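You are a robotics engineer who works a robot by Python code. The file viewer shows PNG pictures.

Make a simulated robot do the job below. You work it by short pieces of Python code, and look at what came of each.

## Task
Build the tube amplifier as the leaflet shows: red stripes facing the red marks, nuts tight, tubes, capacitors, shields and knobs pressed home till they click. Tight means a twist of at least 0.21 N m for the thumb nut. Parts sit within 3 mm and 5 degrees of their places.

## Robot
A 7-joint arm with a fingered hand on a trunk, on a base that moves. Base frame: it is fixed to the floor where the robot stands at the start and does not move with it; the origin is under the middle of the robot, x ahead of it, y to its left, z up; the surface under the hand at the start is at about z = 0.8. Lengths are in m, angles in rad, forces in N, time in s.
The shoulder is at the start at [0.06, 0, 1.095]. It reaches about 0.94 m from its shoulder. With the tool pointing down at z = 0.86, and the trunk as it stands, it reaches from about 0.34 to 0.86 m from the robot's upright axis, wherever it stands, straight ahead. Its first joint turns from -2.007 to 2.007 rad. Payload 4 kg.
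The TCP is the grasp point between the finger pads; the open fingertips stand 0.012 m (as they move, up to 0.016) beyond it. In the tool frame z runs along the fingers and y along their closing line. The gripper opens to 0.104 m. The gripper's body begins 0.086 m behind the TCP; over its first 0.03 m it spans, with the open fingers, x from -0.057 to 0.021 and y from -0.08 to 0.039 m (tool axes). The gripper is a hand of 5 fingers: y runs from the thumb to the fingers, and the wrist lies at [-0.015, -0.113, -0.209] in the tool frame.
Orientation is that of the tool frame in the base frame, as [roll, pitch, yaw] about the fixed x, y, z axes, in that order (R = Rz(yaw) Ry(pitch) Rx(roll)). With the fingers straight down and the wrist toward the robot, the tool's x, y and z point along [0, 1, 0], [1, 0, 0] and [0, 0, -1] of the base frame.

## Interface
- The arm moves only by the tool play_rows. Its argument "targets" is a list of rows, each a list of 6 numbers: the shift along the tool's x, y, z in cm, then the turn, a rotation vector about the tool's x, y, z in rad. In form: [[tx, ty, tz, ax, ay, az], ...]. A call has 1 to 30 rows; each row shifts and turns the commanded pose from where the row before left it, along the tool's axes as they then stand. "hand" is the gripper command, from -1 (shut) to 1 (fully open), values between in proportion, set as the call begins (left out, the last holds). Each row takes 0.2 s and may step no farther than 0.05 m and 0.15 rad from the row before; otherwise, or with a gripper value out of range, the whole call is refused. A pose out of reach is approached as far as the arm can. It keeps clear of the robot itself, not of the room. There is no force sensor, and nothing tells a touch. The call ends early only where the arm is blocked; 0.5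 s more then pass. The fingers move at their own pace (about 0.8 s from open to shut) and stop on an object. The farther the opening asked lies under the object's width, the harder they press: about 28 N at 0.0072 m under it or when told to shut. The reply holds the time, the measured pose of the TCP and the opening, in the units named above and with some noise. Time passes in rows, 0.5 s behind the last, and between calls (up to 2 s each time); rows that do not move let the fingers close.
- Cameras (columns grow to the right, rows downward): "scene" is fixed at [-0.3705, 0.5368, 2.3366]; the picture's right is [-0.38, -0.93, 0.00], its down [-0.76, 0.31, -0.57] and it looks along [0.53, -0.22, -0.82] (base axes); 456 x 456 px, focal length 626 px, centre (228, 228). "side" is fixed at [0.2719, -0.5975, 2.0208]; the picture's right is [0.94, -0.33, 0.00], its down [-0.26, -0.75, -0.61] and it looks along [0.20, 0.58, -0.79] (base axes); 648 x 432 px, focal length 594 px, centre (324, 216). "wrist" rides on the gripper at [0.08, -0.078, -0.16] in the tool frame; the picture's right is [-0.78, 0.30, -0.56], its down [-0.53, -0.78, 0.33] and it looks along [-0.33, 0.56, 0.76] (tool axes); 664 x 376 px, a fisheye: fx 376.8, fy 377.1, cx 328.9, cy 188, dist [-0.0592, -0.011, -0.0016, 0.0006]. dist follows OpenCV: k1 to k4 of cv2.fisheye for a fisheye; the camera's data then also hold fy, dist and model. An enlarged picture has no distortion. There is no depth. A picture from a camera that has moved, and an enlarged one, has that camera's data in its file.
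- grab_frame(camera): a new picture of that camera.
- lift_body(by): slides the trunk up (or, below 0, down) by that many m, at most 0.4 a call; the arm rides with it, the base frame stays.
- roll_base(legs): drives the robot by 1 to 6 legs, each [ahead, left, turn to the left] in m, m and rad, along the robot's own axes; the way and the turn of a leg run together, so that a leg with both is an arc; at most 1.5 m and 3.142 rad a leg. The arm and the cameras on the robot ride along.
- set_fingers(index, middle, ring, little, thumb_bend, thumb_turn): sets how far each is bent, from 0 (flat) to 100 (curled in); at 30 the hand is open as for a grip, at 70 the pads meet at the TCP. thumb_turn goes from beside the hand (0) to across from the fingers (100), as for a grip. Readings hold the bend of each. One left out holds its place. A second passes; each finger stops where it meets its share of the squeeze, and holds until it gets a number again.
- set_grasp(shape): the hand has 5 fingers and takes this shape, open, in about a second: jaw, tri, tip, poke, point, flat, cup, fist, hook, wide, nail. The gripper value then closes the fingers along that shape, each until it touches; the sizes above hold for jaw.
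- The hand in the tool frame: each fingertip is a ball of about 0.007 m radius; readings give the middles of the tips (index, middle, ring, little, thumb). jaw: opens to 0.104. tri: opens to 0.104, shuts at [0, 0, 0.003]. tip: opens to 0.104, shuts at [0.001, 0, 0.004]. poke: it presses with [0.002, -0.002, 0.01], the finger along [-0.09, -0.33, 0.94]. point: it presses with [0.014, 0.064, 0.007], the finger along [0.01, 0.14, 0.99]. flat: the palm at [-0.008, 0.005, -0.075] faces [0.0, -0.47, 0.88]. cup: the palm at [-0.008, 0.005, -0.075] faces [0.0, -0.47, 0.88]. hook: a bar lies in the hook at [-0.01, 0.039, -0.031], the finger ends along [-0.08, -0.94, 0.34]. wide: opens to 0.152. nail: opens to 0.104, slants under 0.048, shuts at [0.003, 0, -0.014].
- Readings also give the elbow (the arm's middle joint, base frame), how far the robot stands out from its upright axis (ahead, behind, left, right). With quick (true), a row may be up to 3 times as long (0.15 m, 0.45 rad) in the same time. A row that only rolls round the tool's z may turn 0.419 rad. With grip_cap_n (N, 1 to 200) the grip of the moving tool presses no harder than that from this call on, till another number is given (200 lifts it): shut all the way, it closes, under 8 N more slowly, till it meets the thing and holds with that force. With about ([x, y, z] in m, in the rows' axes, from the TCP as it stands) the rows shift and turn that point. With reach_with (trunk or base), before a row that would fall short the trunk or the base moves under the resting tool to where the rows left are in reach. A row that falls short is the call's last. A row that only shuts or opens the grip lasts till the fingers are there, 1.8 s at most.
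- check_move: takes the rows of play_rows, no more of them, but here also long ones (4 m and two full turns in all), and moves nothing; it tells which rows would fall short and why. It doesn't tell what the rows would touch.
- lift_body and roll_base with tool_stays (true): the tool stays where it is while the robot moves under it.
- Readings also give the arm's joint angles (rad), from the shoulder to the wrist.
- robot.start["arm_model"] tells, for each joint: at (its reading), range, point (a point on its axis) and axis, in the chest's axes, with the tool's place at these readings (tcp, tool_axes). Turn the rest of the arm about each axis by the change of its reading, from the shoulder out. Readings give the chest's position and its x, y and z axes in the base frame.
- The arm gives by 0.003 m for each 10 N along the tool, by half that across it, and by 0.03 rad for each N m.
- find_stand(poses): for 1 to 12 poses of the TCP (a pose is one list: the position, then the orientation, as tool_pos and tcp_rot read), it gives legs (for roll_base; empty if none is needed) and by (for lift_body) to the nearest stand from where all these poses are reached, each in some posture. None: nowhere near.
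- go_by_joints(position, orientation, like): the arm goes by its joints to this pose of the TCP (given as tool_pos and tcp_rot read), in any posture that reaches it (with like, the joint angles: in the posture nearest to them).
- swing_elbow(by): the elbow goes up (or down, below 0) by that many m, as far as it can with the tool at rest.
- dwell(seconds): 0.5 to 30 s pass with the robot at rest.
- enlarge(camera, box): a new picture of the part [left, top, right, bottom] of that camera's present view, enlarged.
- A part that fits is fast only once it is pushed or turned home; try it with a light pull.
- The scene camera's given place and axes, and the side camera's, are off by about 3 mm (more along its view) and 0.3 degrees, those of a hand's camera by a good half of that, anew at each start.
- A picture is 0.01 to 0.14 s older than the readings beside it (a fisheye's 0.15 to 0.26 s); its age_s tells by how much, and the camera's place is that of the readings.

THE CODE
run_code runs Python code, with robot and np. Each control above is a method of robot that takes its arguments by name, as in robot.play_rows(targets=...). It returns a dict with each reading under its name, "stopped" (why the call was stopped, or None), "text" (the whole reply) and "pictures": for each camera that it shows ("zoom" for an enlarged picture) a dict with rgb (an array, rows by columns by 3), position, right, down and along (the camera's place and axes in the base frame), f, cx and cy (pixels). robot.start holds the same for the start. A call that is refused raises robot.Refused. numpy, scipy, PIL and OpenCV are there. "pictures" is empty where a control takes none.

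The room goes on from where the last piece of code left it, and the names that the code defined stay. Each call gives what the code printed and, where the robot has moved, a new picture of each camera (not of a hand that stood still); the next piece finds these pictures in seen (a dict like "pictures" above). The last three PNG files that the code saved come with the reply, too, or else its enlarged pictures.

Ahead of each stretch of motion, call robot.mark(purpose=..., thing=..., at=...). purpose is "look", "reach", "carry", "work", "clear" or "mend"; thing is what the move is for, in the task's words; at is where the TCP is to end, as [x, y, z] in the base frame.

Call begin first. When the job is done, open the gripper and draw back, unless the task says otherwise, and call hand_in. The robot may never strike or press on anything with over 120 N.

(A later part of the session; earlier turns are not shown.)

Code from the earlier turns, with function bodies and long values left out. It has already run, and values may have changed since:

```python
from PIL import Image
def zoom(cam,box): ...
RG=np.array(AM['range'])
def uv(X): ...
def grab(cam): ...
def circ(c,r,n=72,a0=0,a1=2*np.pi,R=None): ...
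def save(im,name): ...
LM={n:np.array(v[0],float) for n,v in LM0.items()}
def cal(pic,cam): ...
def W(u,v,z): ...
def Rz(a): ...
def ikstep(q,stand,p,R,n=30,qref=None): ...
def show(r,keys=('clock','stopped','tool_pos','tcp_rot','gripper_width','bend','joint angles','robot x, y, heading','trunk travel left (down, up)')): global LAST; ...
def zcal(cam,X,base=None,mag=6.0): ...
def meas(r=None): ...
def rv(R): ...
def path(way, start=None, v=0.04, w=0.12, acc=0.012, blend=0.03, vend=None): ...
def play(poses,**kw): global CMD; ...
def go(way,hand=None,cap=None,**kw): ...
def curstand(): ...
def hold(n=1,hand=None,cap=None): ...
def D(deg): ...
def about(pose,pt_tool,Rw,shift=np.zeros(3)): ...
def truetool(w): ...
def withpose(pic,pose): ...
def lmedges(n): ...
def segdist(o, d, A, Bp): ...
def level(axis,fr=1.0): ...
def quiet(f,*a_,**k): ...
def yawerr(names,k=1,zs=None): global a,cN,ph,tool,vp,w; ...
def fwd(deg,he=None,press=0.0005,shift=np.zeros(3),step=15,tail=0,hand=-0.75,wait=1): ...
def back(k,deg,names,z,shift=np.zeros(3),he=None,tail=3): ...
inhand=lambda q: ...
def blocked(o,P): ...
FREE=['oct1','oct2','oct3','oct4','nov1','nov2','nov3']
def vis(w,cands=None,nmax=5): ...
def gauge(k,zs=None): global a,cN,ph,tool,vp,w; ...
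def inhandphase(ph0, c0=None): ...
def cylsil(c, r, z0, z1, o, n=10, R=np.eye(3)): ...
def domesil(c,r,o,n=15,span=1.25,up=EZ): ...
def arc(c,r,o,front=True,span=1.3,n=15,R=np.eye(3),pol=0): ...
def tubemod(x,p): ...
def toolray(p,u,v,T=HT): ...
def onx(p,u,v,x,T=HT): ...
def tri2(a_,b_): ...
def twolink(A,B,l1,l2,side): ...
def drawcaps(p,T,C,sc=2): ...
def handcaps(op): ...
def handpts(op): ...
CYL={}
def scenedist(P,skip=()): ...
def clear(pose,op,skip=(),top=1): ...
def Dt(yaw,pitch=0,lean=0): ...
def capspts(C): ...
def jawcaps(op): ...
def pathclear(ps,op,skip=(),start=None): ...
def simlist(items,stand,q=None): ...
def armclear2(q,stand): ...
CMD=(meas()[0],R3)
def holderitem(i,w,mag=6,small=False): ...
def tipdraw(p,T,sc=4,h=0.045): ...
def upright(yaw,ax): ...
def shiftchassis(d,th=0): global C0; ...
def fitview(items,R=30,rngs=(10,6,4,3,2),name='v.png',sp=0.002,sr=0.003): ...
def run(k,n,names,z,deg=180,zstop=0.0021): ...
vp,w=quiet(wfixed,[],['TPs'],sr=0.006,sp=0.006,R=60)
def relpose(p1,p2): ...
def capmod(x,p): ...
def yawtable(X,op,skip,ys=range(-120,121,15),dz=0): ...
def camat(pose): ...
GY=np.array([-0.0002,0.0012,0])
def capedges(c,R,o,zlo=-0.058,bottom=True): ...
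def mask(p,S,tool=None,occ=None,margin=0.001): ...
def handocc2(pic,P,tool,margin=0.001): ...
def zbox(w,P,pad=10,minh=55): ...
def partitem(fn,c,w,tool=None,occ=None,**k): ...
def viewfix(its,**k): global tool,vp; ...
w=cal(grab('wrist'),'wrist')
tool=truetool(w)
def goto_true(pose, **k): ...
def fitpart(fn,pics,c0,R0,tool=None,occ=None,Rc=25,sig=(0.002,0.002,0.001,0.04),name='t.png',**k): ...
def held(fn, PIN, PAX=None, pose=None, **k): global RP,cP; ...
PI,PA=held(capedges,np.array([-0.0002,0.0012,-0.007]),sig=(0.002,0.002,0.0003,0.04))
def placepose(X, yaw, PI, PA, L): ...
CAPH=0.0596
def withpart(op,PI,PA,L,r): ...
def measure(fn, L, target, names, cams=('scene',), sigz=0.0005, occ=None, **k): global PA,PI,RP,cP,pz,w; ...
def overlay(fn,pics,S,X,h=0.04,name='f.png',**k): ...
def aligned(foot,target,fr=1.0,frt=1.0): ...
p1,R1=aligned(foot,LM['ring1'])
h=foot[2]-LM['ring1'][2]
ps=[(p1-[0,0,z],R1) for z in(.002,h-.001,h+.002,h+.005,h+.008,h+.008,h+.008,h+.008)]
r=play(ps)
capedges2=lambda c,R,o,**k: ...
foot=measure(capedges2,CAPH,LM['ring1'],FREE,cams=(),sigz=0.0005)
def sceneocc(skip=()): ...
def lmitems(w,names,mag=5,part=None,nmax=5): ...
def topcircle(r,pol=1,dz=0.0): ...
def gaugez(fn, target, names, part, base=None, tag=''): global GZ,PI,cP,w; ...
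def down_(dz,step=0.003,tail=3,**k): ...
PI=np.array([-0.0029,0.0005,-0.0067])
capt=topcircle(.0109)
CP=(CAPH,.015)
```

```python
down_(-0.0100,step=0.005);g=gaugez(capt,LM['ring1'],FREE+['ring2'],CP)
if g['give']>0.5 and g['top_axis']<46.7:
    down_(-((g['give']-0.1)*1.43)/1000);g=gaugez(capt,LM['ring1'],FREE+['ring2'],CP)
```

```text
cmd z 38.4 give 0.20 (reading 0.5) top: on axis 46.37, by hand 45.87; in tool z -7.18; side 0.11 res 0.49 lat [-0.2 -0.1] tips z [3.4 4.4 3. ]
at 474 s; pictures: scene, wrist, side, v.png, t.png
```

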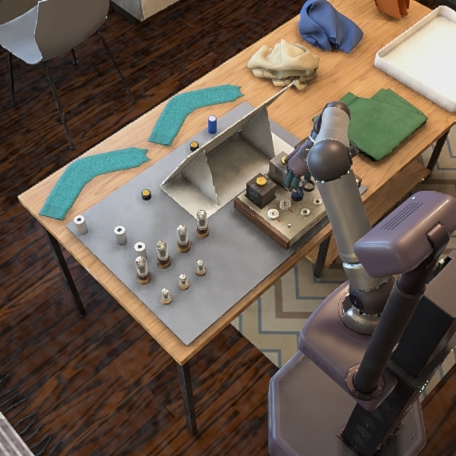

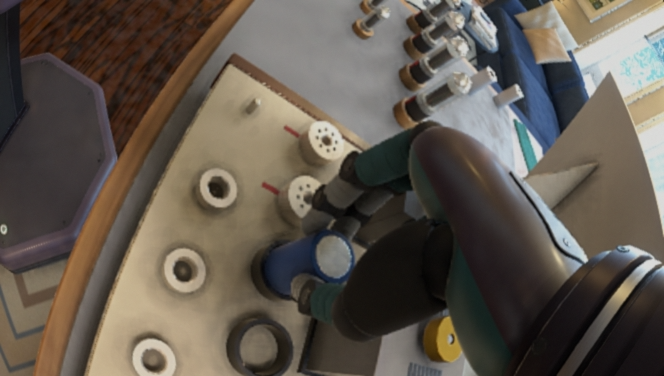

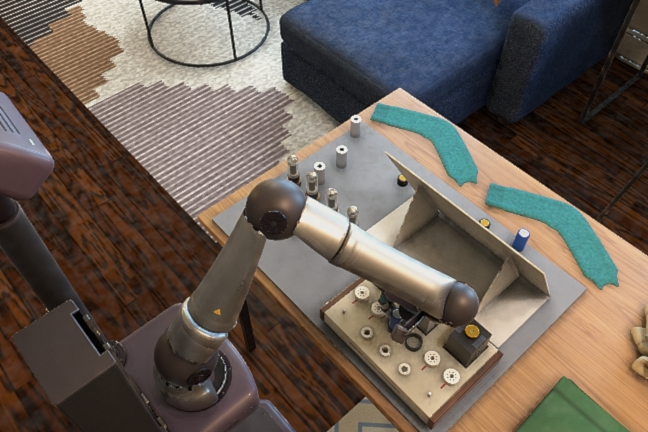

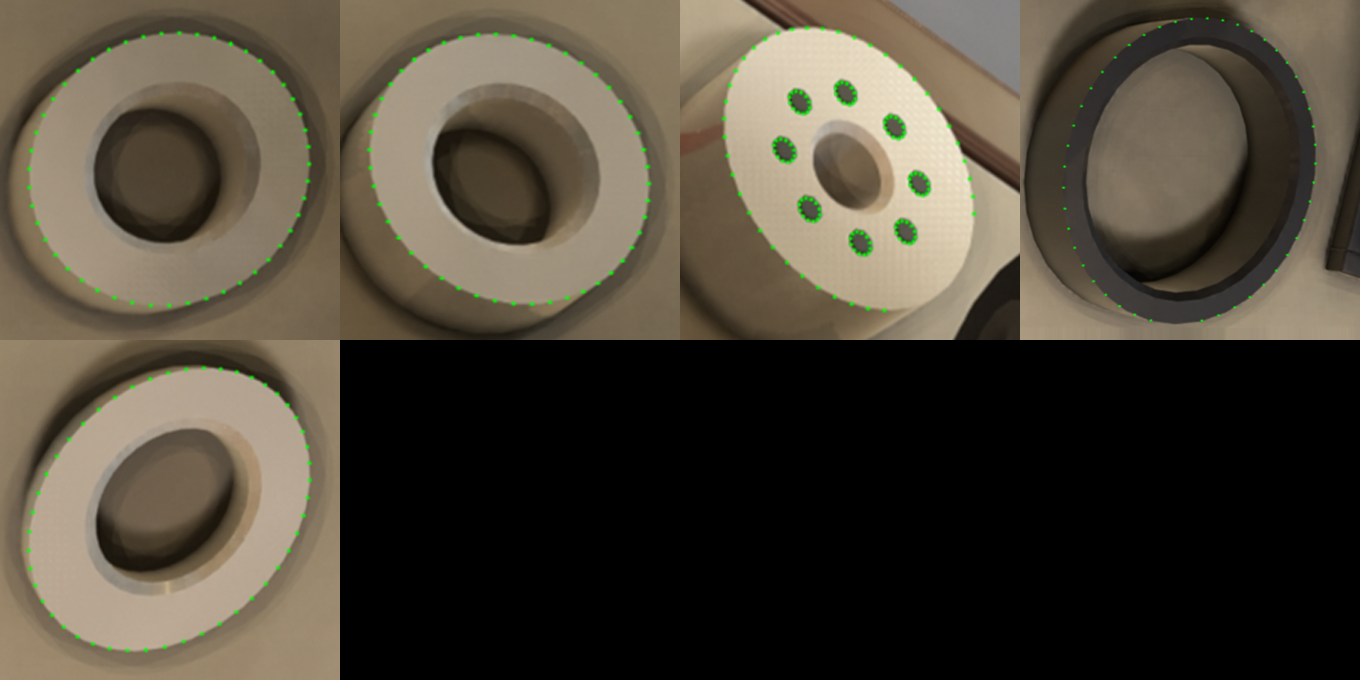

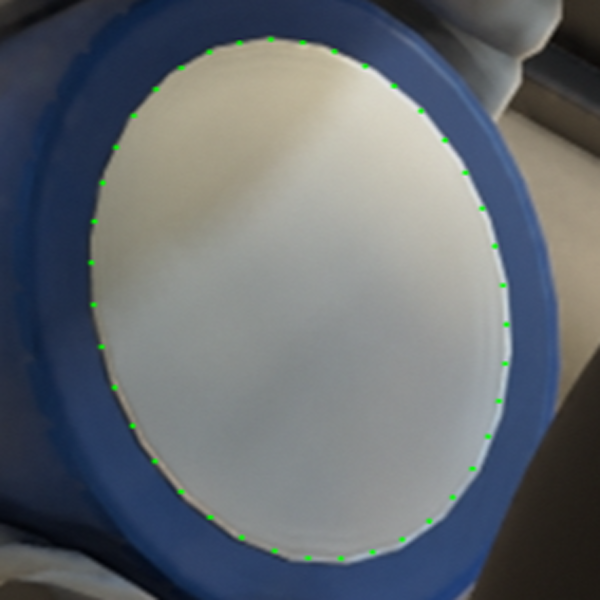

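```python
down_(-0.0015,tail=2);g=gaugez(capt,LM['ring1'],FREE+['ring2'],CP)
```

```text
cmd z 39.9 give -1.01 (reading -0.5) top: on axis 46.39, by hand 45.87; in tool z -6.89; side -0.03 res 0.48 lat [-0.4 -0.3] tips z [4.1 3.7 3. ]
at 475 s; pictures: scene, wrist, side, v.png, t.png
```

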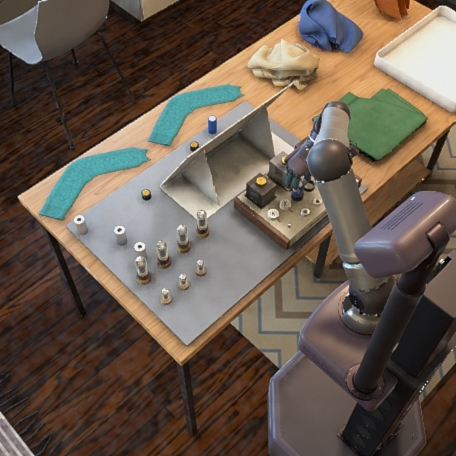

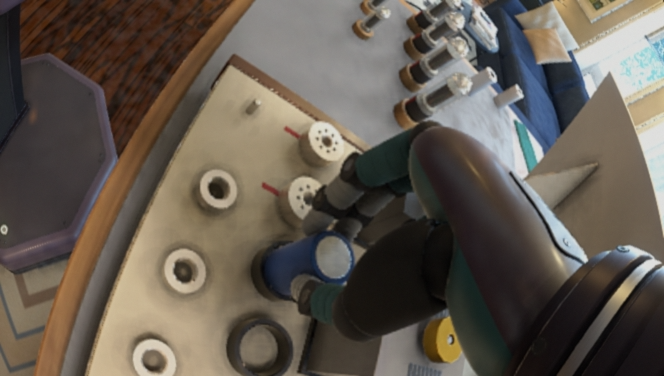

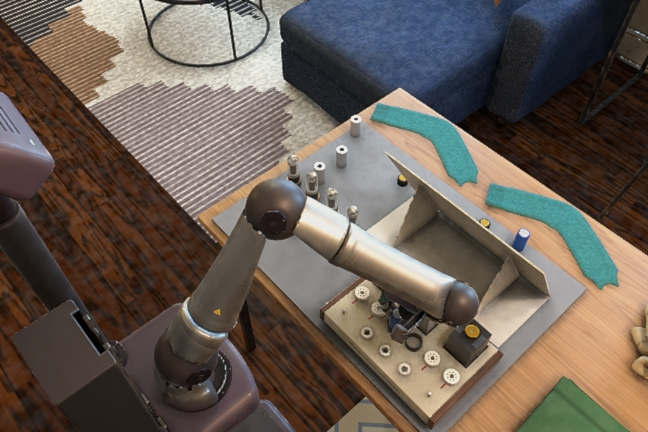

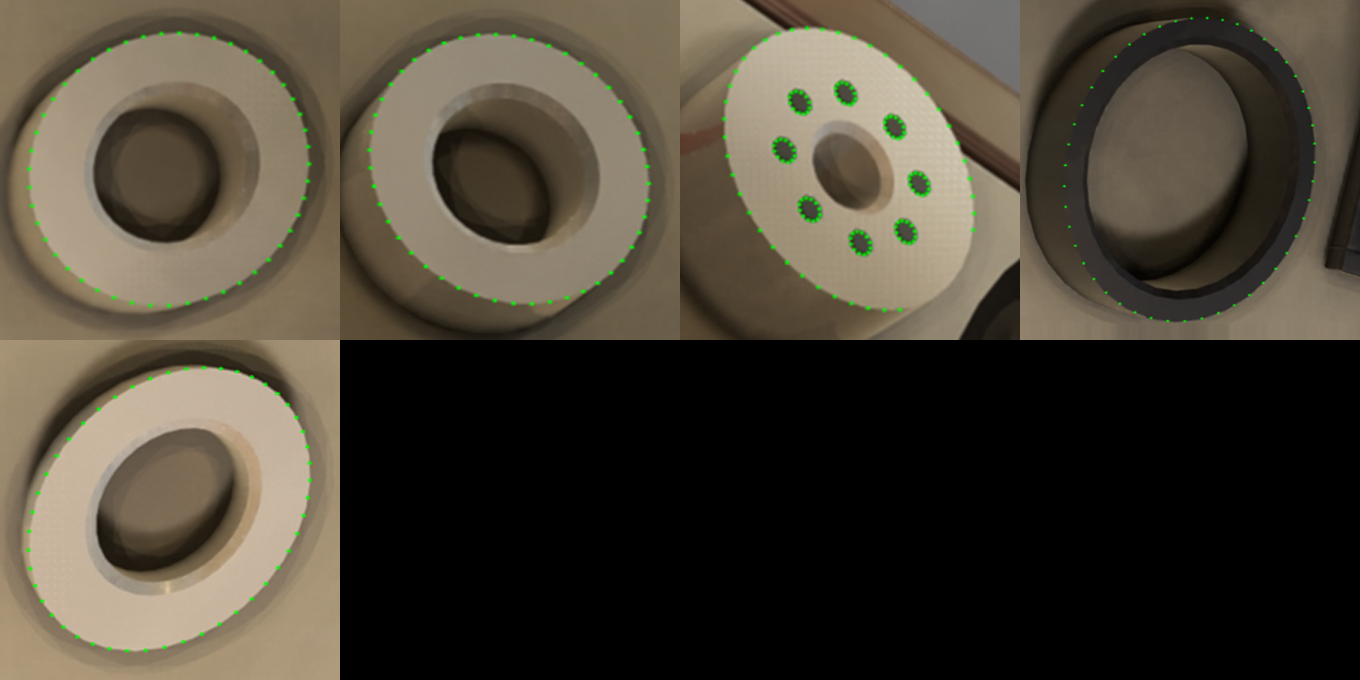

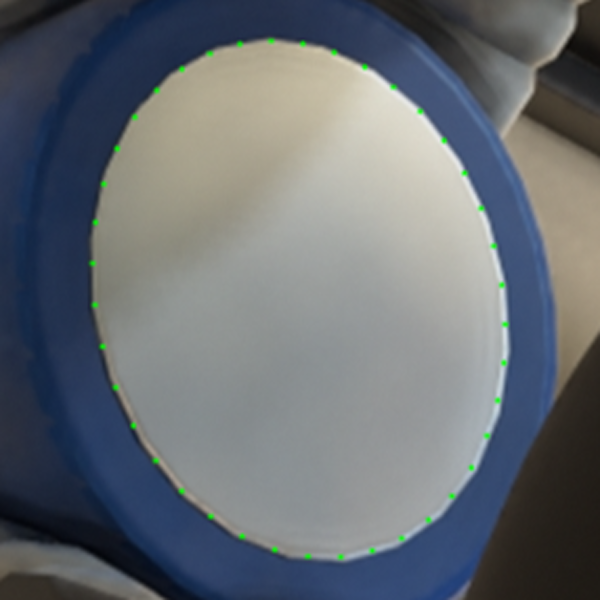

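```python
CYL['cap1']=(LM['ring1']+[0,0,.0463],.015,0);LM['cap1']=LM['ring1']+[0,0,.0463]
def standuv(u,v,dz):
    X=W(u,v,0);return (X[0],X[1],curstand()[2],dz)
def simq(ps,stand,q):
    Q=[q];Er=[];Cl=[]
    for p,R in ps: q,e=ikstep(q,stand,p,R,12);Q.append(q);Er.append(e);Cl.append(armclear2(q,stand))
    Q=np.array(Q);return q,dict(err=max(Er)*1000,clr=min(Cl),j6=np.abs(Q[:,5]).min(),dq=np.abs(np.diff(Q,axis=0)).max(),mg=np.minimum(Q-RG[:,0],RG[:,1]-Q).min())
s0=curstand();u0,v0=uv([s0[0],s0[1],0])[:2];print(u0,v0,s0[3])
res=[]
for yaw in(45,60,-30,-45):
  Rk=D(yaw);Gk=LM['capR']-[0,0,.007]-Rk@GY
  hc=clear((Gk,Rk),0.047,('capR',))[0]
  for us in(u0,0.22):
    for vs in(0.19,0.23,0.27):
      for dz in(0.10,0.18,0.26):
        d=W(us-u0,vs-v0,dz-s0[3]);P0=CMD[0]+[0,0,0.06];q,_=simq(path([(P0,D(75))]),s0,np.array(LAST['joint angles']))
        st=(P0+d,D(75));zt=max(1.15,st[0][2]-0.03)
        ps=path([(W(0.345,0.80,1.15),Rk),(Gk+W(0,-0.005,0.14),Rk),(Gk,Rk)],start=st,v=0.04,acc=0.01,blend=0.05)
        q,m=simq(ps,standuv(us,vs,dz),q)
        if m['err']<1 and m['clr']>0.02: print(yaw,round(us,2),vs,dz,{k:round(x,3) for k,x in m.items()},q.round(2),hc)
```

```text
12), 'dq': np.float64(0.093), 'mg': np.float64(0.365)} [ 0.24  1.37 -0.58  0.95  1.43  1.12 -1.95] (36.1, 'board', 'cam')
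45 0.15 0.27 0.18 {'err': np.float64(0.096), 'clr': np.float64(0.051), 'j6': np.float64(1.054), 'dq': np.float64(0.113), 'mg': np.float64(0.365)} [ 0.28  1.55 -0.54  0.81  1.47  1.05 -1.98] (36.1, 'board', 'cam')
45 0.15 0.27 0.26 {'err': np.float64(0.035), 'clr': np.float64(0.049), 'j6': np.float64(1.003), 'dq': np.float64(0.143), 'mg': np.float64(0.365)} [ 0.34  1.77 -0.53  0.55  1.47  1.   -1.94] (36.1, 'board', 'cam')
45 0.22 0.23 0.1 {'err': np.float64(0.074), 'clr': np.float64(0.036), 'j6': np.float64(1.048), 'dq': np.float64(0.114), 'mg': np.float64(0.365)} [ 0.13  1.39 -0.56  0.89  1.43  1.05 -1.83] (36.1, 'board', 'cam')
45 0.22 0.23 0.18 {'err': np.float64(0.064), 'clr': np.float64(0.042), 'j6': np.float64(0.985), 'dq': np.float64(0.123), 'mg': np.float64(0.365)} [ 0.17  1.57 -0.53  0.74  1.47  0.99 -1.86] (36.1, 'board', 'cam')
45 0.22 0.23 0.26 {'err': np.float64(0.088), 'clr': np.float64(0.039), 'j6': np.float64(0.938), 'dq': np.float64(0.15), 'mg': np.float64(0.365)} [ 0.24  1.8  -0.54  0.46  1.47  0.94 -1.79] (36.1, 'board', 'cam')
45 0.22 0.27 0.1 {'err': np.float64(0.066), 'clr': np.float64(0.052), 'j6': np.float64(1.028), 'dq': np.float64(0.101), 'mg': np.float64(0.365)} [ 0.11  1.3  -0.55  1.11  1.47  1.03 -1.98] (36.1, 'board', 'cam')
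45 0.22 0.27 0.18 {'err': np.float64(0.083), 'clr': np.float64(0.058), 'j6': np.float64(0.966), 'dq': np.float64(0.107), 'mg': np.float64(0.365)} [ 0.15  1.48 -0.5   0.98  1.53  0.97 -2.03] (36.1, 'board', 'cam')
45 0.22 0.27 0.26 {'err': np.float64(0.021), 'clr': np.float64(0.059), 'j6': np.float64(0.914), 'dq': np.float64(0.135), 'mg': np.float64(0.365)} [ 0.2   1.68 -0.48  0.78  1.55  0.91 -2.03] (36.1, 'board', 'cam')
60 0.15 0.27 0.1 {'err': np.float64(0.08), 'clr': np.float64(0.046), 'j6': np.float64(1.291), 'dq': np.float64(0.104), 'mg': np.float64(0.365)} [ 0.3   1.45 -0.57  0.74  1.32  1.29 -2.02] (39.9, 'board', 'cam')
60 0.15 0.27 0.18 {'err': np.float64(0.073), 'clr': np.float64(0.05), 'j6': np.float64(1.229), 'dq': np.float64(0.128), 'mg': np.float64(0.365)} [ 0.34  1.64 -0.55  0.56  1.33  1.23 -2.02] (39.9, 'board', 'cam')
60 0.22 0.23 0.1 {'err': np.float64(0.094), 'clr': np.float64(0.035), 'j6': np.float64(1.23), 'dq': np.float64(0.116), 'mg': np.float64(0.365)} [ 0.2   1.47 -0.56  0.67  1.32  1.23 -1.9 ] (39.9, 'board', 'cam')
60 0.22 0.23 0.18 {'err': np.float64(0.067), 'clr': np.float64(0.038), 'j6': np.float64(1.173), 'dq': np.float64(0.148), 'mg': np.float64(0.365)} [ 0.25  1.67 -0.54  0.47  1.33  1.17 -1.88] (39.9, 'board', 'cam')
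60 0.22 0.27 0.1 {'err': np.float64(0.1), 'clr': np.float64(0.058), 'j6': np.float64(1.195), 'dq': np.float64(0.095), 'mg': np.float64(0.365)} [ 0.16  1.37 -0.54  0.94  1.35  1.19 -2.06] (39.9, 'board', 'cam')
60 0.22 0.27 0.18 {'err': np.float64(0.096), 'clr': np.float64(0.065), 'j6': np.float64(1.131), 'dq': np.float64(0.117), 'mg': np.float64(0.365)} [ 0.2   1.55 -0.51  0.8   1.38  1.13 -2.08] (39.9, 'board', 'cam')
60 0.22 0.27 0.26 {'err': np.float64(0.099), 'clr': np.float64(0.062), 'j6': np.float64(1.086), 'dq': np.float64(0.149), 'mg': np.float64(0.365)} [ 0.26  1.77 -0.5   0.54  1.38  1.09 -2.04] (39.9, 'board', 'cam')
-30 0.15 0.23 0.1 {'err': np.float64(0.094), 'clr': np.float64(0.022), 'j6': np.float64(0.372), 'dq': np.float64(0.156), 'mg': np.float64(0.365)} [-0.15  1.36 -0.79  1.2   1.44  0.37 -0.62] (40.8, 'mat', 'index')
-30 0.15 0.23 0.18 {'err': np.float64(0.094), 'clr': np.float64(0.028), 'j6': np.float64(0.294), 'dq': np.float64(0.149), 'mg': np.float64(0.365)} [-0.1   1.52 -0.74  1.09  1.57  0.29 -0.7 ] (40.8, 'mat', 'index')
-30 0.15 0.23 0.26 {'err': np.float64(0.085), 'clr': np.float64(0.03), 'j6': np.float64(0.212), 'dq': np.float64(0.129), 'mg': np.float64(0.365)} [-0.04  1.7  -0.68  0.9   1.55  0.21 -0.66] (40.8, 'mat', 'index')
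-30 0.15 0.27 0.1 {'err': np.float64(0.041), 'clr': np.float64(0.034), 'j6': np.float64(0.275), 'dq': np.float64(0.151), 'mg': np.float64(0.365)} [-0.11  1.24 -0.66  1.38  1.64  0.28 -0.97] (40.8, 'mat', 'index')
-30 0.15 0.27 0.18 {'err': np.float64(0.042), 'clr': np.float64(0.038), 'j6': np.float64(0.276), 'dq': np.float64(0.133), 'mg': np.float64(0.365)} [-0.11  1.45 -0.68  1.27  1.96  0.28 -1.16] (40.8, 'mat', 'index')
-30 0.15 0.27 0.26 {'err': np.float64(0.096), 'clr': np.float64(0.04), 'j6': np.float64(0.221), 'dq': np.float64(0.119), 'mg': np.float64(0.365)} [-0.06  1.64 -0.63  1.1   2.15  0.22 -1.31] (40.8, 'mat', 'index')
-30 0.22 0.23 0.1 {'err': np.float64(0.097), 'clr': np.float64(0.021), 'j6': np.float64(0.318), 'dq': np.float64(0.173), 'mg': np.float64(0.365)} [-0.28  1.33 -0.78  1.27  1.35  0.32 -0.46] (40.8, 'mat', 'index')
-30 0.22 0.23 0.18 {'err': np.float64(0.095), 'clr': np.float64(0.028), 'j6': np.float64(0.246), 'dq': np.float64(0.178), 'mg': np.float64(0.365)} [-0.24  1.5  -0.73  1.16  1.51  0.25 -0.56] (40.8, 'mat', 'index')
-30 0.22 0.23 0.26 {'err': np.float64(0.086), 'clr': np.float64(0.03), 'j6': np.float64(0.168), 'dq': np.float64(0.163), 'mg': np.float64(0.365)} [-0.18  1.68 -0.69  0.98  1.5   0.17 -0.51] (40.8, 'mat', 'index')
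-30 0.22 0.27 0.1 {'err': np.float64(0.089), 'clr': np.float64(0.035), 'j6': np.float64(0.132), 'dq': np.float64(0.172), 'mg': np.float64(0.365)} [-0.19  1.18 -0.54  1.45  1.49  0.13 -0.82] (40.8, 'mat', 'index')
-30 0.22 0.27 0.18 {'err': np.float64(0.096), 'clr': np.float64(0.037), 'j6': np.float64(0.208), 'dq': np.float64(0.167), 'mg': np.float64(0.365)} [-0.26  1.43 -0.68  1.34  1.98  0.22 -1.09] (40.8, 'mat', 'index')
-30 0.22 0.27 0.26 {'err': np.float64(0.098), 'clr': np.float64(0.039), 'j6': np.float64(0.143), 'dq': np.float64(0.119), 'mg': np.float64(0.365)} [-0.23  1.63 -0.66  1.17  2.22  0.18 -1.25] (40.8, 'mat', 'index')
-45 0.15 0.23 0.18 {'err': np.float64(0.042), 'clr': np.float64(0.024), 'j6': np.float64(0.399), 'dq': np.float64(0.193), 'mg': np.float64(0.365)} [-0.24  1.65 -1.    1.04  1.3   0.4   0.05] (40.8, 'mat', 'index')
-45 0.15 0.23 0.26 {'err': np.float64(0.07), 'clr': np.float64(0.026), 'j6': np.float64(0.347), 'dq': np.float64(0.239), 'mg': np.float64(0.365)} [-0.18  1.84 -1.04  0.84  1.27  0.36  0.23] (40.8, 'mat', 'index')
-45 0.15 0.27 0.1 {'err': np.float64(0.095), 'clr': np.float64(0.035), 'j6': np.float64(0.344), 'dq': np.float64(0.161), 'mg': np.float64(0.365)} [-0.28  1.37 -0.9   1.35  1.31  0.34 -0.2 ] (40.8, 'mat', 'index')
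-45 0.15 0.27 0.18 {'err': np.float64(0.049), 'clr': np.float64(0.042), 'j6': np.float64(0.271), 'dq': np.float64(0.184), 'mg': np.float64(0.365)} [-0.24  1.54 -0.85  1.24  1.44  0.27 -0.25] (40.8, 'mat', 'index')
-45 0.15 0.27 0.26 {'err': np.float64(0.096), 'clr': np.float64(0.045), 'j6': np.float64(0.202), 'dq': np.float64(0.217), 'mg': np.float64(0.365)} [-0.19  1.72 -0.82  1.06  1.41  0.2  -0.14] (40.8, 'mat', 'index')
-45 0.22 0.23 0.18 {'err': np.float64(0.053), 'clr': np.float64(0.02), 'j6': np.float64(0.416), 'dq': np.float64(0.208), 'mg': np.float64(0.365)} [-0.39  1.66 -1.04  1.1   1.24  0.42  0.22] (40.8, 'mat', 'index')
-45 0.22 0.23 0.26 {'err': np.float64(0.073), 'clr': np.float64(0.022), 'j6': np.float64(0.296), 'dq': np.float64(0.276), 'mg': np.float64(0.365)} [-0.34  1.85 -1.08  0.91  1.23  0.38  0.39] (40.8, 'mat', 'index')
-45 0.22 0.27 0.1 {'err': np.float64(0.094), 'clr': np.float64(0.031), 'j6': np.float64(0.34), 'dq': np.float64(0.174), 'mg': np.float64(0.365)} [-0.44  1.37 -0.92  1.4   1.19  0.34  0.02] (40.8, 'mat', 'index')
-45 0.22 0.27 0.18 {'err': np.float64(0.06), 'clr': np.float64(0.036), 'j6': np.float64(0.29), 'dq': np.float64(0.202), 'mg': np.float64(0.365)} [-0.41  1.56 -0.9   1.29  1.35  0.29 -0.02] (40.8, 'mat', 'index')
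-45 0.22 0.27 0.26 {'err': np.float64(0.089), 'clr': np.float64(0.039), 'j6': np.float64(0.178), 'dq': np.float64(0.334), 'mg': np.float64(0.365)} [-0.37  1.75 -0.89  1.12  1.35  0.24  0.11] (40.8, 'mat', 'index')
at 475 s; pictures: none, as the robot has not moved
```

```python
SAVE=dict(CYL);ys=range(-120,121,15)
CYL['cap2']=(LM['ring2']+[0,0,.0463],.015,0)
for i in range(4): CYL['o%d'%(i+1)]=(LM['oct%d'%(i+1)]+[0,0,.086],.0152,.015)
def yt(X,op,skip,ys=range(-120,121,15)):
    HP=handpts(op);print('   '+' '.join('%d:%.0f'%(y,clear((X-D(y)@GY,D(y)),HP,skip)[0][0]) for y in ys))
print('big pick (grip 20 under top)');yt(CYL['big2'][0]-[0,0,.020],0.046,('big2','bh2'));yt(CYL['big4'][0]-[0,0,.020],0.046,('big4','bh4'))
for i in(1,2,3,4):
    print('oct',i,'alone / with neighbour');nb={1:2,2:1,3:4,4:3}[i];yt(LM['oct%d'%i]+[0,0,.062],0.040,('o%d'%i,'o%d'%nb));yt(LM['oct%d'%i]+[0,0,.062],0.040,('o%d'%i,))
for i in range(3): CYL['n%d'%(i+1)]=(LM['nov%d'%(i+1)]+[0,0,.044],.0102,.008)
print('small pick');yt(CYL['small2'][0]-[0,0,.012],0.034,('small2','sh2','big1','big2','big3','big4'))
for i in(1,2,3): print('nov',i);yt(LM['nov%d'%i]+[0,0,.030],0.030,('n%d'%i,))
for i in range(3): CYL['n%d'%(i+1)]=(LM['nov%d'%(i+1)]+[0,0,.051],.0146,0)
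for i in(1,2,3): print('shield',i);yt(LM['nov%d'%i]+[0,0,.042],0.039,('n%d'%i,))
for i in(1,2): print('shaft',i);yt(LM['shaft%d'%i]+[0,0,.005],0.040,('chassis',))
CYL.clear();CYL.update(SAVE)
```

```text
big pick (grip 20 under top)
   -120:14 -105:11 -90:10 -75:11 -60:15 -45:23 -30:24 -15:23 0:22 15:21 30:22 45:21 60:14 75:11 90:10 105:11 120:15
   -120:20 -105:13 -90:10 -75:13 -60:20 -45:30 -30:40 -15:50 0:49 15:41 30:32 45:22 60:14 75:11 90:11 105:-12 120:-32
oct 1 alone / with neighbour
   -120:30 -105:35 -90:28 -75:22 -60:18 -45:14 -30:12 -15:12 0:13 15:12 30:13 45:16 60:22 75:28 90:35 105:30 120:24
   -120:-6 -105:-10 -90:-6 -75:-10 -60:-4 -45:4 -30:8 -15:9 0:12 15:12 30:13 45:12 60:2 75:-6 90:-10 105:-7 120:2
oct 2 alone / with neighbour
   -120:8 -105:8 -90:9 -75:8 -60:8 -45:11 -30:13 -15:12 0:13 15:12 30:13 45:14 60:12 75:8 90:7 105:8 120:12
   -120:2 -105:-6 -90:-10 -75:-7 -60:2 -45:11 -30:13 -15:12 0:13 15:12 30:13 45:3 60:-6 75:-10 90:-6 105:-10 120:-4
oct 3 alone / with neighbour
   -120:12 -105:8 -90:7 -75:8 -60:12 -45:14 -30:13 -15:12 0:14 15:12 30:13 45:11 60:8 75:8 90:9 105:8 120:8
   -120:-6 -105:-10 -90:-6 -75:-10 -60:-4 -45:4 -30:8 -15:9 0:12 15:12 30:13 45:11 60:2 75:-6 90:-10 105:-7 120:2
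oct 4 alone / with neighbour
   -120:23 -105:30 -90:34 -75:28 -60:21 -45:16 -30:13 -15:12 0:14 15:12 30:13 45:15 60:18 75:23 90:29 105:36 120:30
   -120:2 -105:-6 -90:-10 -75:-7 -60:2 -45:11 -30:13 -15:12 0:14 15:12 30:13 45:3 60:-6 75:-10 90:-6 105:-10 120:-4
small pick
   -120:9 -105:7 -90:7 -75:7 -60:10 -45:17 -30:23 -15:22 0:26 15:31 30:24 45:16 60:9 75:7 90:7 105:7 120:10
nov 1
   -120:5 -105:3 -90:6 -75:3 -60:6 -45:1 -30:2 -15:1 0:-4 15:-4 30:-4 45:-2 60:2 75:-3 90:-8 105:-4 120:0
nov 2
   -120:5 -105:3 -90:3 -75:3 -60:6 -45:0 -30:1 -15:0 0:1 15:0 30:0 45:1 60:5 75:3 90:3 105:3 120:6
nov 3
   -120:12 -105:5 -90:3 -75:5 -60:4 -45:-3 -30:-4 -15:-4 0:-3 15:1 30:-2 45:-8 60:-5 75:0 90:3 105:3 120:6
shield 1
   -120:-2 -105:-5 -90:-2 -75:-5 -60:-1 -45:4 -30:5 -15:2 0:-6 15:-7 30:-8 45:-4 60:4 75:-2 90:-5 105:-2 120:3
shield 2
   -120:-2 -105:-5 -90:-4 -75:-5 -60:-1 -45:3 -30:4 -15:3 0:4 15:3 30:3 45:4 60:-2 75:-5 90:-4 105:-5 120:-1
shield 3
   -120:6 -105:-2 -90:-4 -75:-2 -60:4 -45:-6 -30:-8 -15:-7 0:-5 15:4 30:1 45:-5 60:-3 75:-5 90:-2 105:-5 120:-1
shaft 1
   -120:6 -105:0 -90:2 -75:0 -60:6 -45:6 -30:-1 -15:-9 0:-9 15:-10 30:-5 45:-3 60:-11 75:-14 90:-4 105:-2 120:1
shaft 2
   -120:12 -105:6 -90:3 -75:7 -60:13 -45:3 -30:-7 -15:-10 0:-9 15:-8 30:-2 45:-7 60:-15 75:-8 90:-2 105:-0 120:4
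at 475 s; pictures: none, as the robot has not moved
```

```python
robot.mark(purpose='clear',thing='capacitor',at=[float(x) for x in CMD[0]+[0,0,.03]])
p,R=CMD;r=play([(p-[0,0,.0015],R),(p-[0,0,.002],R),(p+[0,0,.004],R),(p+[0,0,.016],R),(p+[0,0,.028],R)],hand=-0.1)
Rk=D(48);Gk=LM['capR']-[0,0,.007]-Rk@GY
robot.mark(purpose='reach',thing='capacitor',at=[float(x) for x in Gk])
r=robot.lift_body(by=0.23);show(r)
s0=curstand();d=W(0.20,0.235,0)-np.array([s0[0],s0[1],0]);dl=Rz(-s0[2])@d;print(dl)
r=robot.roll_base(legs=[[float(dl[0]),float(dl[1]),0]]);show(r)
CMD=(meas()[0],CMD[1]);print(uv(CMD[0]),(rv(meas()[1]@CMD[1].T)*1000).round(1),uv([*LAST['robot x, y, heading'][:2],0]))
```

```text
clock: 476.7 | stopped: None | gripper_width: 0.0473 | bend: [52.0, 52.0, 96.0, 96.0, 52.0, 100.0] | joint angles: [0.15, 0.607, -0.721, 1.545, 0.866, 1.667, -2.525]
  uvz [0.3137 0.5301 0.9425] err mm [-2.8 -0.2  1.5] mrad [-2.1 -1.2 -1.4] rows 5
clock: 480.0 | stopped: None | tool_pos: [0.6087, -0.092, 1.1728] | tcp_rot: [3.132, 0.036, -2.846] | gripper_width: 0.0473 | bend: [52.0, 52.0, 95.0, 96.0, 52.0, 100.0] | joint angles: [0.145, 0.62, -0.742, 1.536, 0.874, 1.682, -2.534] | robot x, y, heading: [0.1368, -0.1096, 0.388] | trunk travel left (down, up): [-0.811, 0.179]
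[ 0.1491 -0.0477  0.    ]
clock: 481.8 | stopped: None | tool_pos: [0.7687, -0.0785, 1.1719] | tcp_rot: [3.13, 0.035, -2.845] | gripper_width: 0.0473 | bend: [52.0, 52.0, 95.0, 96.0, 52.0, 100.0] | joint angles: [0.145, 0.62, -0.742, 1.534, 0.874, 1.684, -2.532] | robot x, y, heading: [0.2913, -0.0991, 0.389] | trunk travel left (down, up): [-0.809, 0.181]
[0.3609 0.6832 1.1719] [-0.5  0.3 -0.3] [0.2011 0.2329 0.    ]
at 482 s; pictures: scene, wrist, side
```

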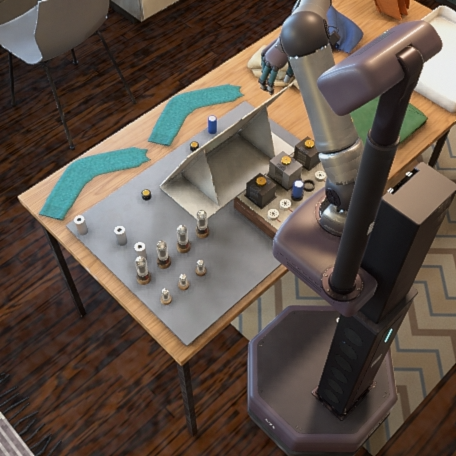

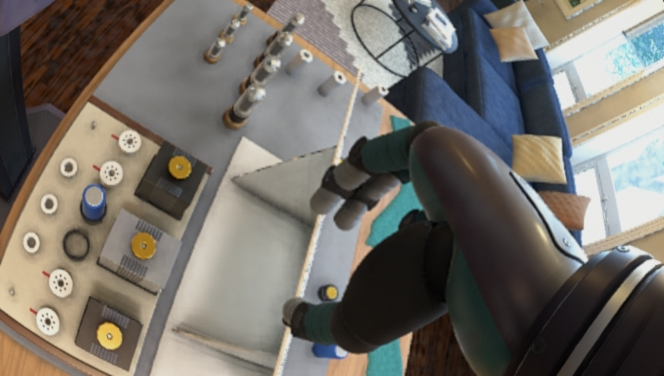

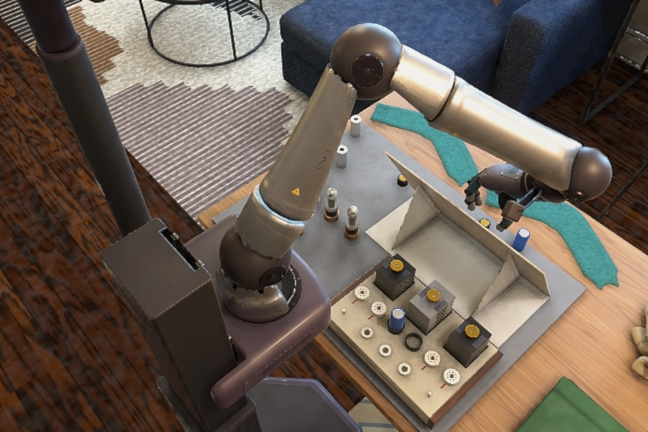

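```python
wayA=[(W(0.352,0.86,1.14),D(55)),(Gk+W(0,-0.003,0.14),Rk),(Gk+[0,0,0.028],Rk,0.025)]
psA=path(wayA,v=0.038,w=0.11,acc=0.008,blend=0.08);pc=pathclear(psA,0.047,('capR',));print(pc);q,m=simq(psA+[(Gk,Rk)],curstand(),np.array(LAST['joint angles']));print(m,q.round(2))
if m['clr']>0.03 and m['err']<1 and pc[0][0]>20:
    r=play(psA+[psA[-1]]*3);print(r['elbow'],armclear2(np.array(r['joint angles']),curstand()))
    w=cal(grab('wrist'),'wrist');tool=truetool(w)
    viewfix([partitem(capedges,LM['capR'],w,tool)]+lmitems(w,['knobR','knobL']))
```

```text
[(50.1, 'board', 'cam', 16)]
{'err': np.float64(0.05336778234163356), 'clr': np.float64(0.03871590513368156), 'j6': np.float64(1.0806748514856073), 'dq': np.float64(0.12874999841796564), 'mg': np.float64(0.32313000000000014)} [ 0.19  1.49 -0.56  0.77  1.42  1.08 -1.86]
clock: 485.8 | stopped: None | gripper_width: 0.0473 | bend: [52.0, 52.0, 95.0, 96.0, 52.0, 100.0] | joint angles: [0.209, 1.431, -0.552, 0.813, 1.396, 1.117, -1.878]
  uvz [0.3495 0.9366 0.8915] err mm [-1.2 -0.7  0.9] mrad [-2.8 -0.1  4.2] rows 20
[0.6899, -0.0146, 1.2777] 0.05490146176158413
  view fix mm [-1.1 -1.2 -1.2] mrad [  5.6 -14.4   3. ] res 0.38
  tool vs cmd uvz [ 0.7 -0.1  1. ] mrad [  3.4 -13.3   7.1]  reading vs cmd [ 0.2 -1.4  0.9]
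at 486 s; pictures: scene, wrist, side, v.png
```

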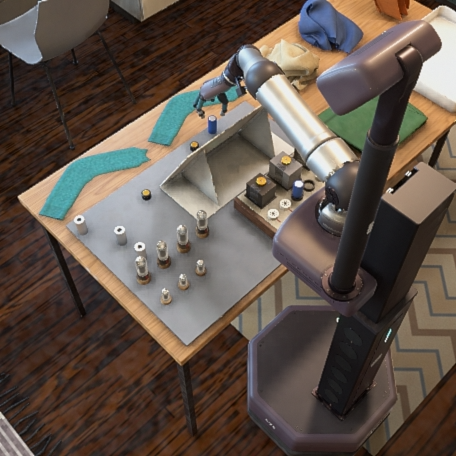

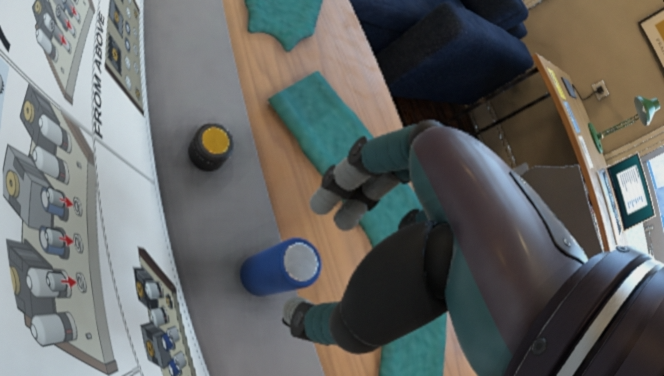

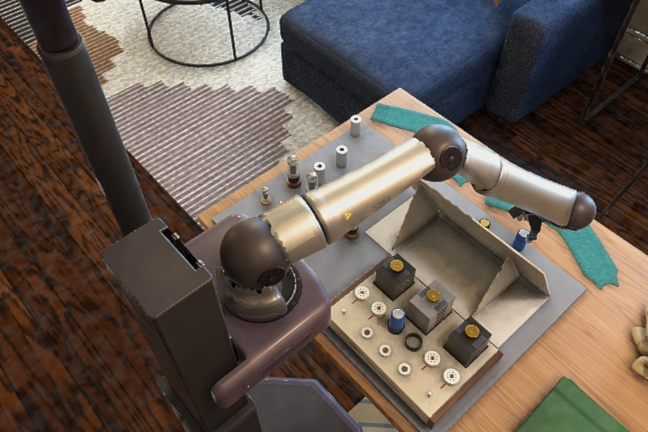

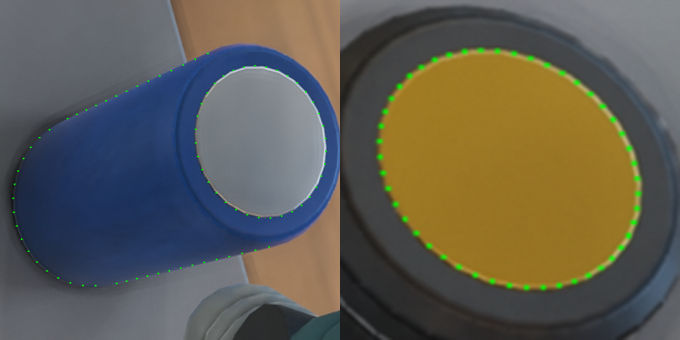

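```python
viewfix([partitem(capedges,LM['capR'],w,truetool(w))]+lmitems(w,['knobR']),sr=0.0003,sp=0.004)
im=np.array(Image.open('leaf.png'));print(im.shape);save(im,'a.png')
zz=[cal(zoom('wrist',b),'wrist') for b in([0,90,190,280],[0,186,190,376])];save(np.hstack([p['rgb'] for p in zz]),'b.png')
```

```text
view fix mm [1.7 0.3 0.1] mrad [-0. -0.  0.] res 0.46
  tool vs cmd uvz [0.6 0.6 0.5] mrad [-2.2  1.1  4.1]  reading vs cmd [ 0.2 -1.4  0.9]
(1088, 1500, 3)
at 486 s; pictures: v.png, a.png, b.png
```

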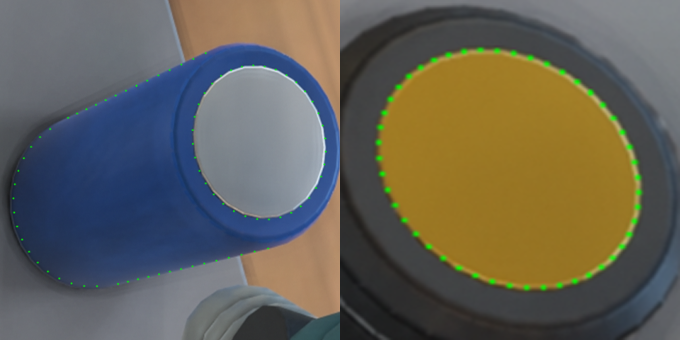

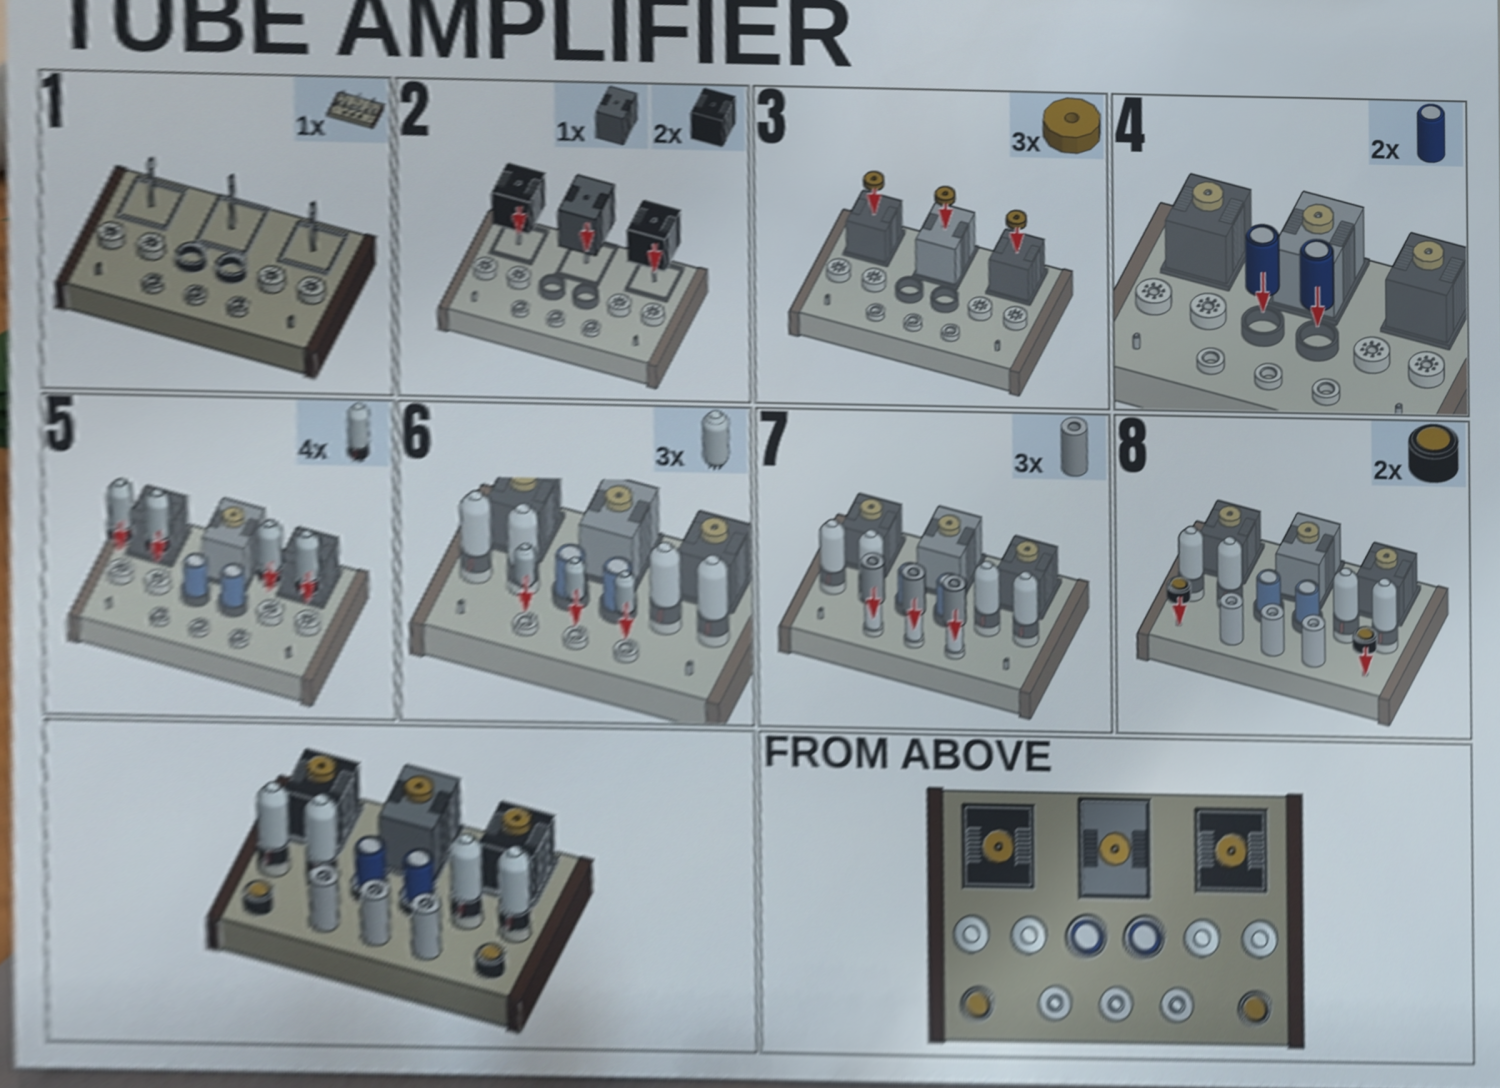

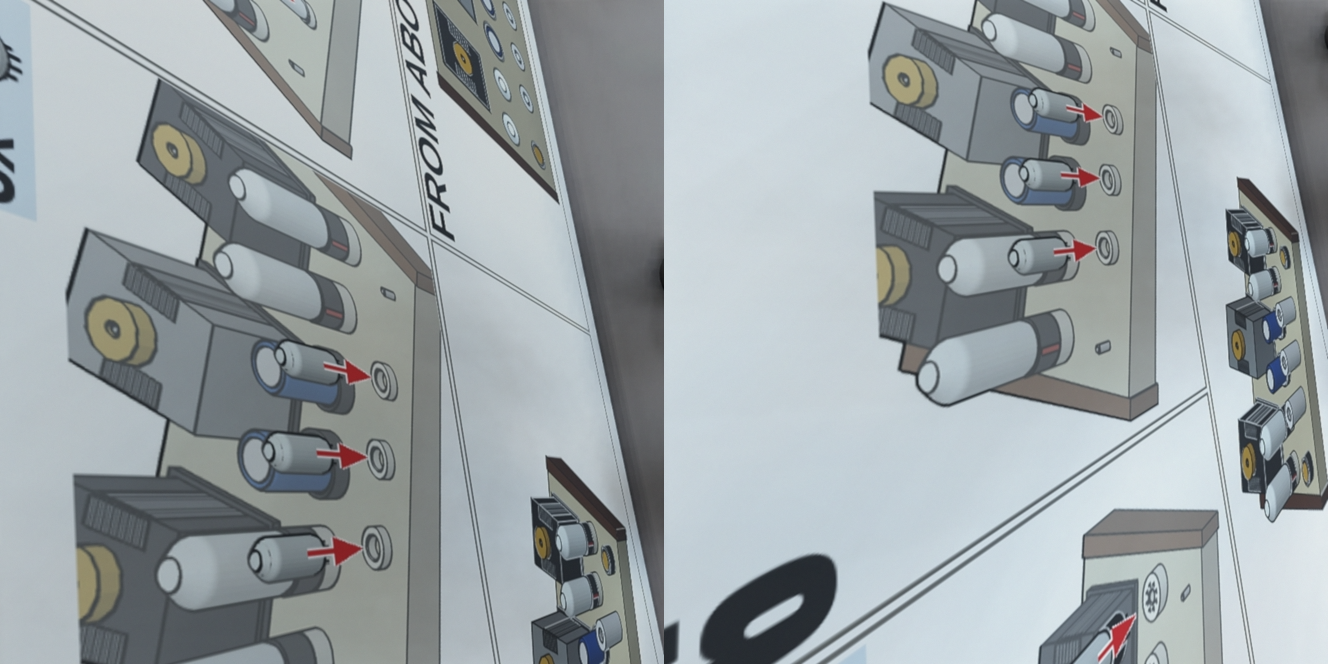

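```python
GC=np.array([-0.0008,0.0012,0]);Gk=LM['capR']-[0,0,.0045]-Rk@GC
T=goto_true((Gk,Rk));r=go([T],v=0.012,acc=0.006)
r=hold(3,hand=-0.68);print(r['fingertips'])
PI,PA=held(capedges,GC+[0,0,-0.0045],sig=(0.002,0.002,0.0002,0.04))
```

```text
clock: 487.0 | stopped: None | gripper_width: 0.0473 | bend: [52.0, 52.0, 95.0, 96.0, 52.0, 100.0] | joint angles: [0.223, 1.478, -0.527, 0.791, 1.407, 1.086, -1.897]
  uvz [0.3487 0.9347 0.8649] err mm [-1.9 -1.2  0.4] mrad [ 0.5 -2.   2.3] rows 4
clock: 488.9 | stopped: None | gripper_width: 0.0212 | bend: [62.0, 61.0, 100.0, 100.0, 61.0, 100.0] | joint angles: [0.222, 1.478, -0.527, 0.791, 1.407, 1.086, -1.897]
  uvz [0.3485 0.9347 0.8648] err mm [-2.  -1.   0.3] mrad [ 0.5 -2.   2.3] rows 3
[[0.0092, 0.0176, 0.004], [-0.0087, 0.0188, 0.0037], [-0.0244, -0.0058, -0.0644], [-0.0358, -0.0055, -0.0706], [0.0011, -0.0181, 0.0014]]
  in tool [-1.27  2.59 -4.67] axis in tool deg [-0.62  1.86] res 0.29
at 489 s; pictures: scene, wrist, side, t.png
```

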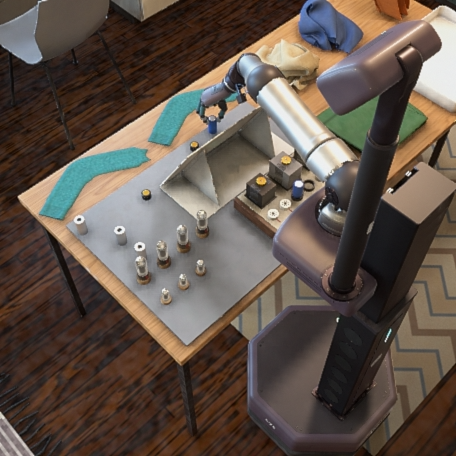

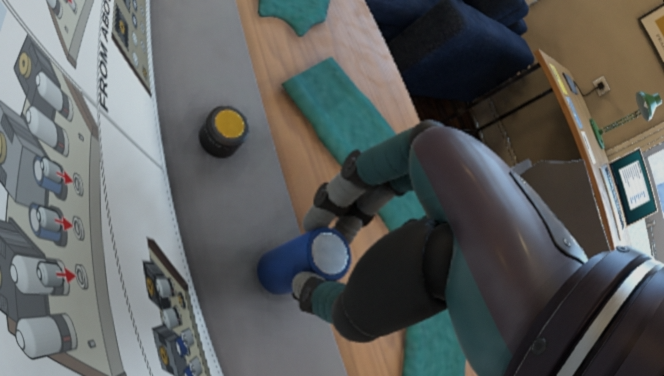

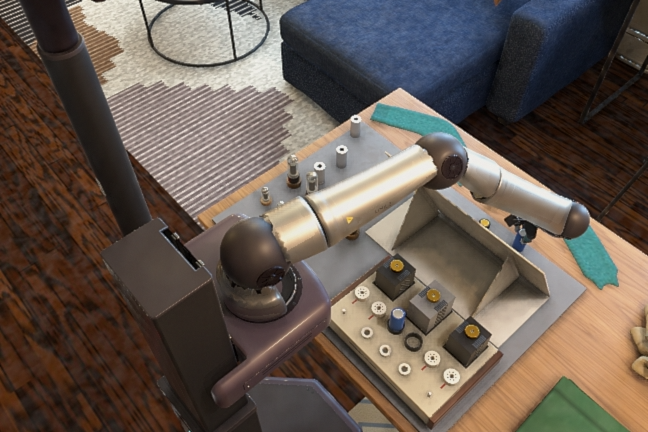

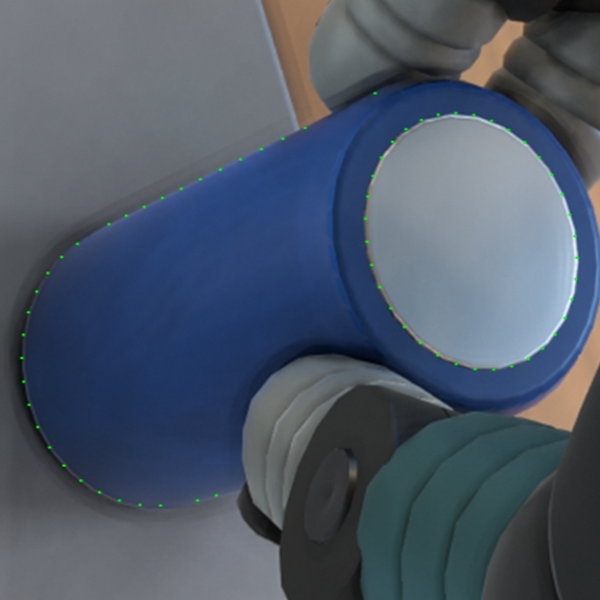

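```python
s0=curstand();S2=standuv(0.12,0.09,-0.095);dS=np.array([S2[0]-s0[0],S2[1]-s0[1],S2[3]-s0[3]]);print(uv(dS))
Pp,Rp=placepose(LM['ring2']+[0,0,0.005],-53,PI,PA,CAPH)
E=Pp+[0,0,0.07]-dS
wayC=[(CMD[0]+W(0,0,0.12),CMD[1]),(W(0.37,0.87,1.18),D(25)),(W(0.42,0.75,1.23),D(-25)),(E,Rp)]
del CYL['capR']
psC=path(wayC,v=0.038,w=0.11,acc=0.008,blend=0.08);HPc=withpart(0.024,PI,PA,CAPH,.015);print(pathclear(psC,HPc,('mat',)));q,m=simq(psC,s0,np.array(LAST['joint angles']));print(m,q.round(2),uv(E))
print(pathclear([(E+dS*[1,1,0],Rp),(E+dS,Rp),(Pp,Rp),(Pp-[0,0,.022],Rp)],HPc,('chassis',),start=psC[-1]))
q2,m=simq(path([(Pp-[0,0,.022],Rp)],start=(E+dS,Rp)),S2,q);print(m,q2.round(2))
for y in(-45,-49,-53,-57,-61):
    P_,R_=placepose(LM['ring2']-[0,0,0.017],y,PI,PA,CAPH);print(y,clear((P_,R_),0.023,(),2),clear((P_+[0,0,.003],R_),0.037,(),2))
```

```text
[-0.0812 -0.1432 -0.229 ]
[(37.0, 'board', 'cam', 0)]
{'err': np.float64(0.06347268053598962), 'clr': np.float64(0.04472727869399491), 'j6': np.float64(0.7004504375903143), 'dq': np.float64(0.11059709665141915), 'mg': np.float64(0.7230300274036121)} [-0.78  0.67 -1.72  1.93  0.85  0.72 -0.29] [0.4446 0.6775 1.232 ]
[(6.6, 'cap1', 'thumb', 3), (7.4, 'TPs', 'index', 3), (97.2, 'nutp2', 'part', 1), (133.1, 'board', 'part', 0)]
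{'err': np.float64(0.024366987641587505), 'clr': np.float64(0.231416905903728), 'j6': np.float64(0.4365700108734273), 'dq': np.float64(0.1010168962778768), 'mg': np.float64(0.5893632608424926)} [-0.63  0.65 -1.41  2.06  1.03  0.44 -0.44]
-45 [(3.0, 'TPs', 'index'), (10.9, 'cap1', 'thumb')] [(4.2, 'TPs', 'index'), (11.6, 'cap1', 'thumb')]
-49 [(5.0, 'TPs', 'index'), (8.8, 'cap1', 'thumb')] [(6.6, 'TPs', 'index'), (9.1, 'cap1', 'thumb')]
-53 [(6.7, 'cap1', 'thumb'), (7.0, 'TPs', 'index')] [(6.8, 'cap1', 'thumb'), (8.5, 'TPs', 'index')]
-57 [(4.8, 'cap1', 'thumb'), (9.0, 'TPs', 'index')] [(4.5, 'cap1', 'thumb'), (10.3, 'TPs', 'index')]
-61 [(3.0, 'cap1', 'thumb'), (11.1, 'TPs', 'index')] [(2.5, 'cap1', 'thumb'), (11.9, 'TPs', 'index')]
at 489 s; pictures: none, as the robot has not moved
```

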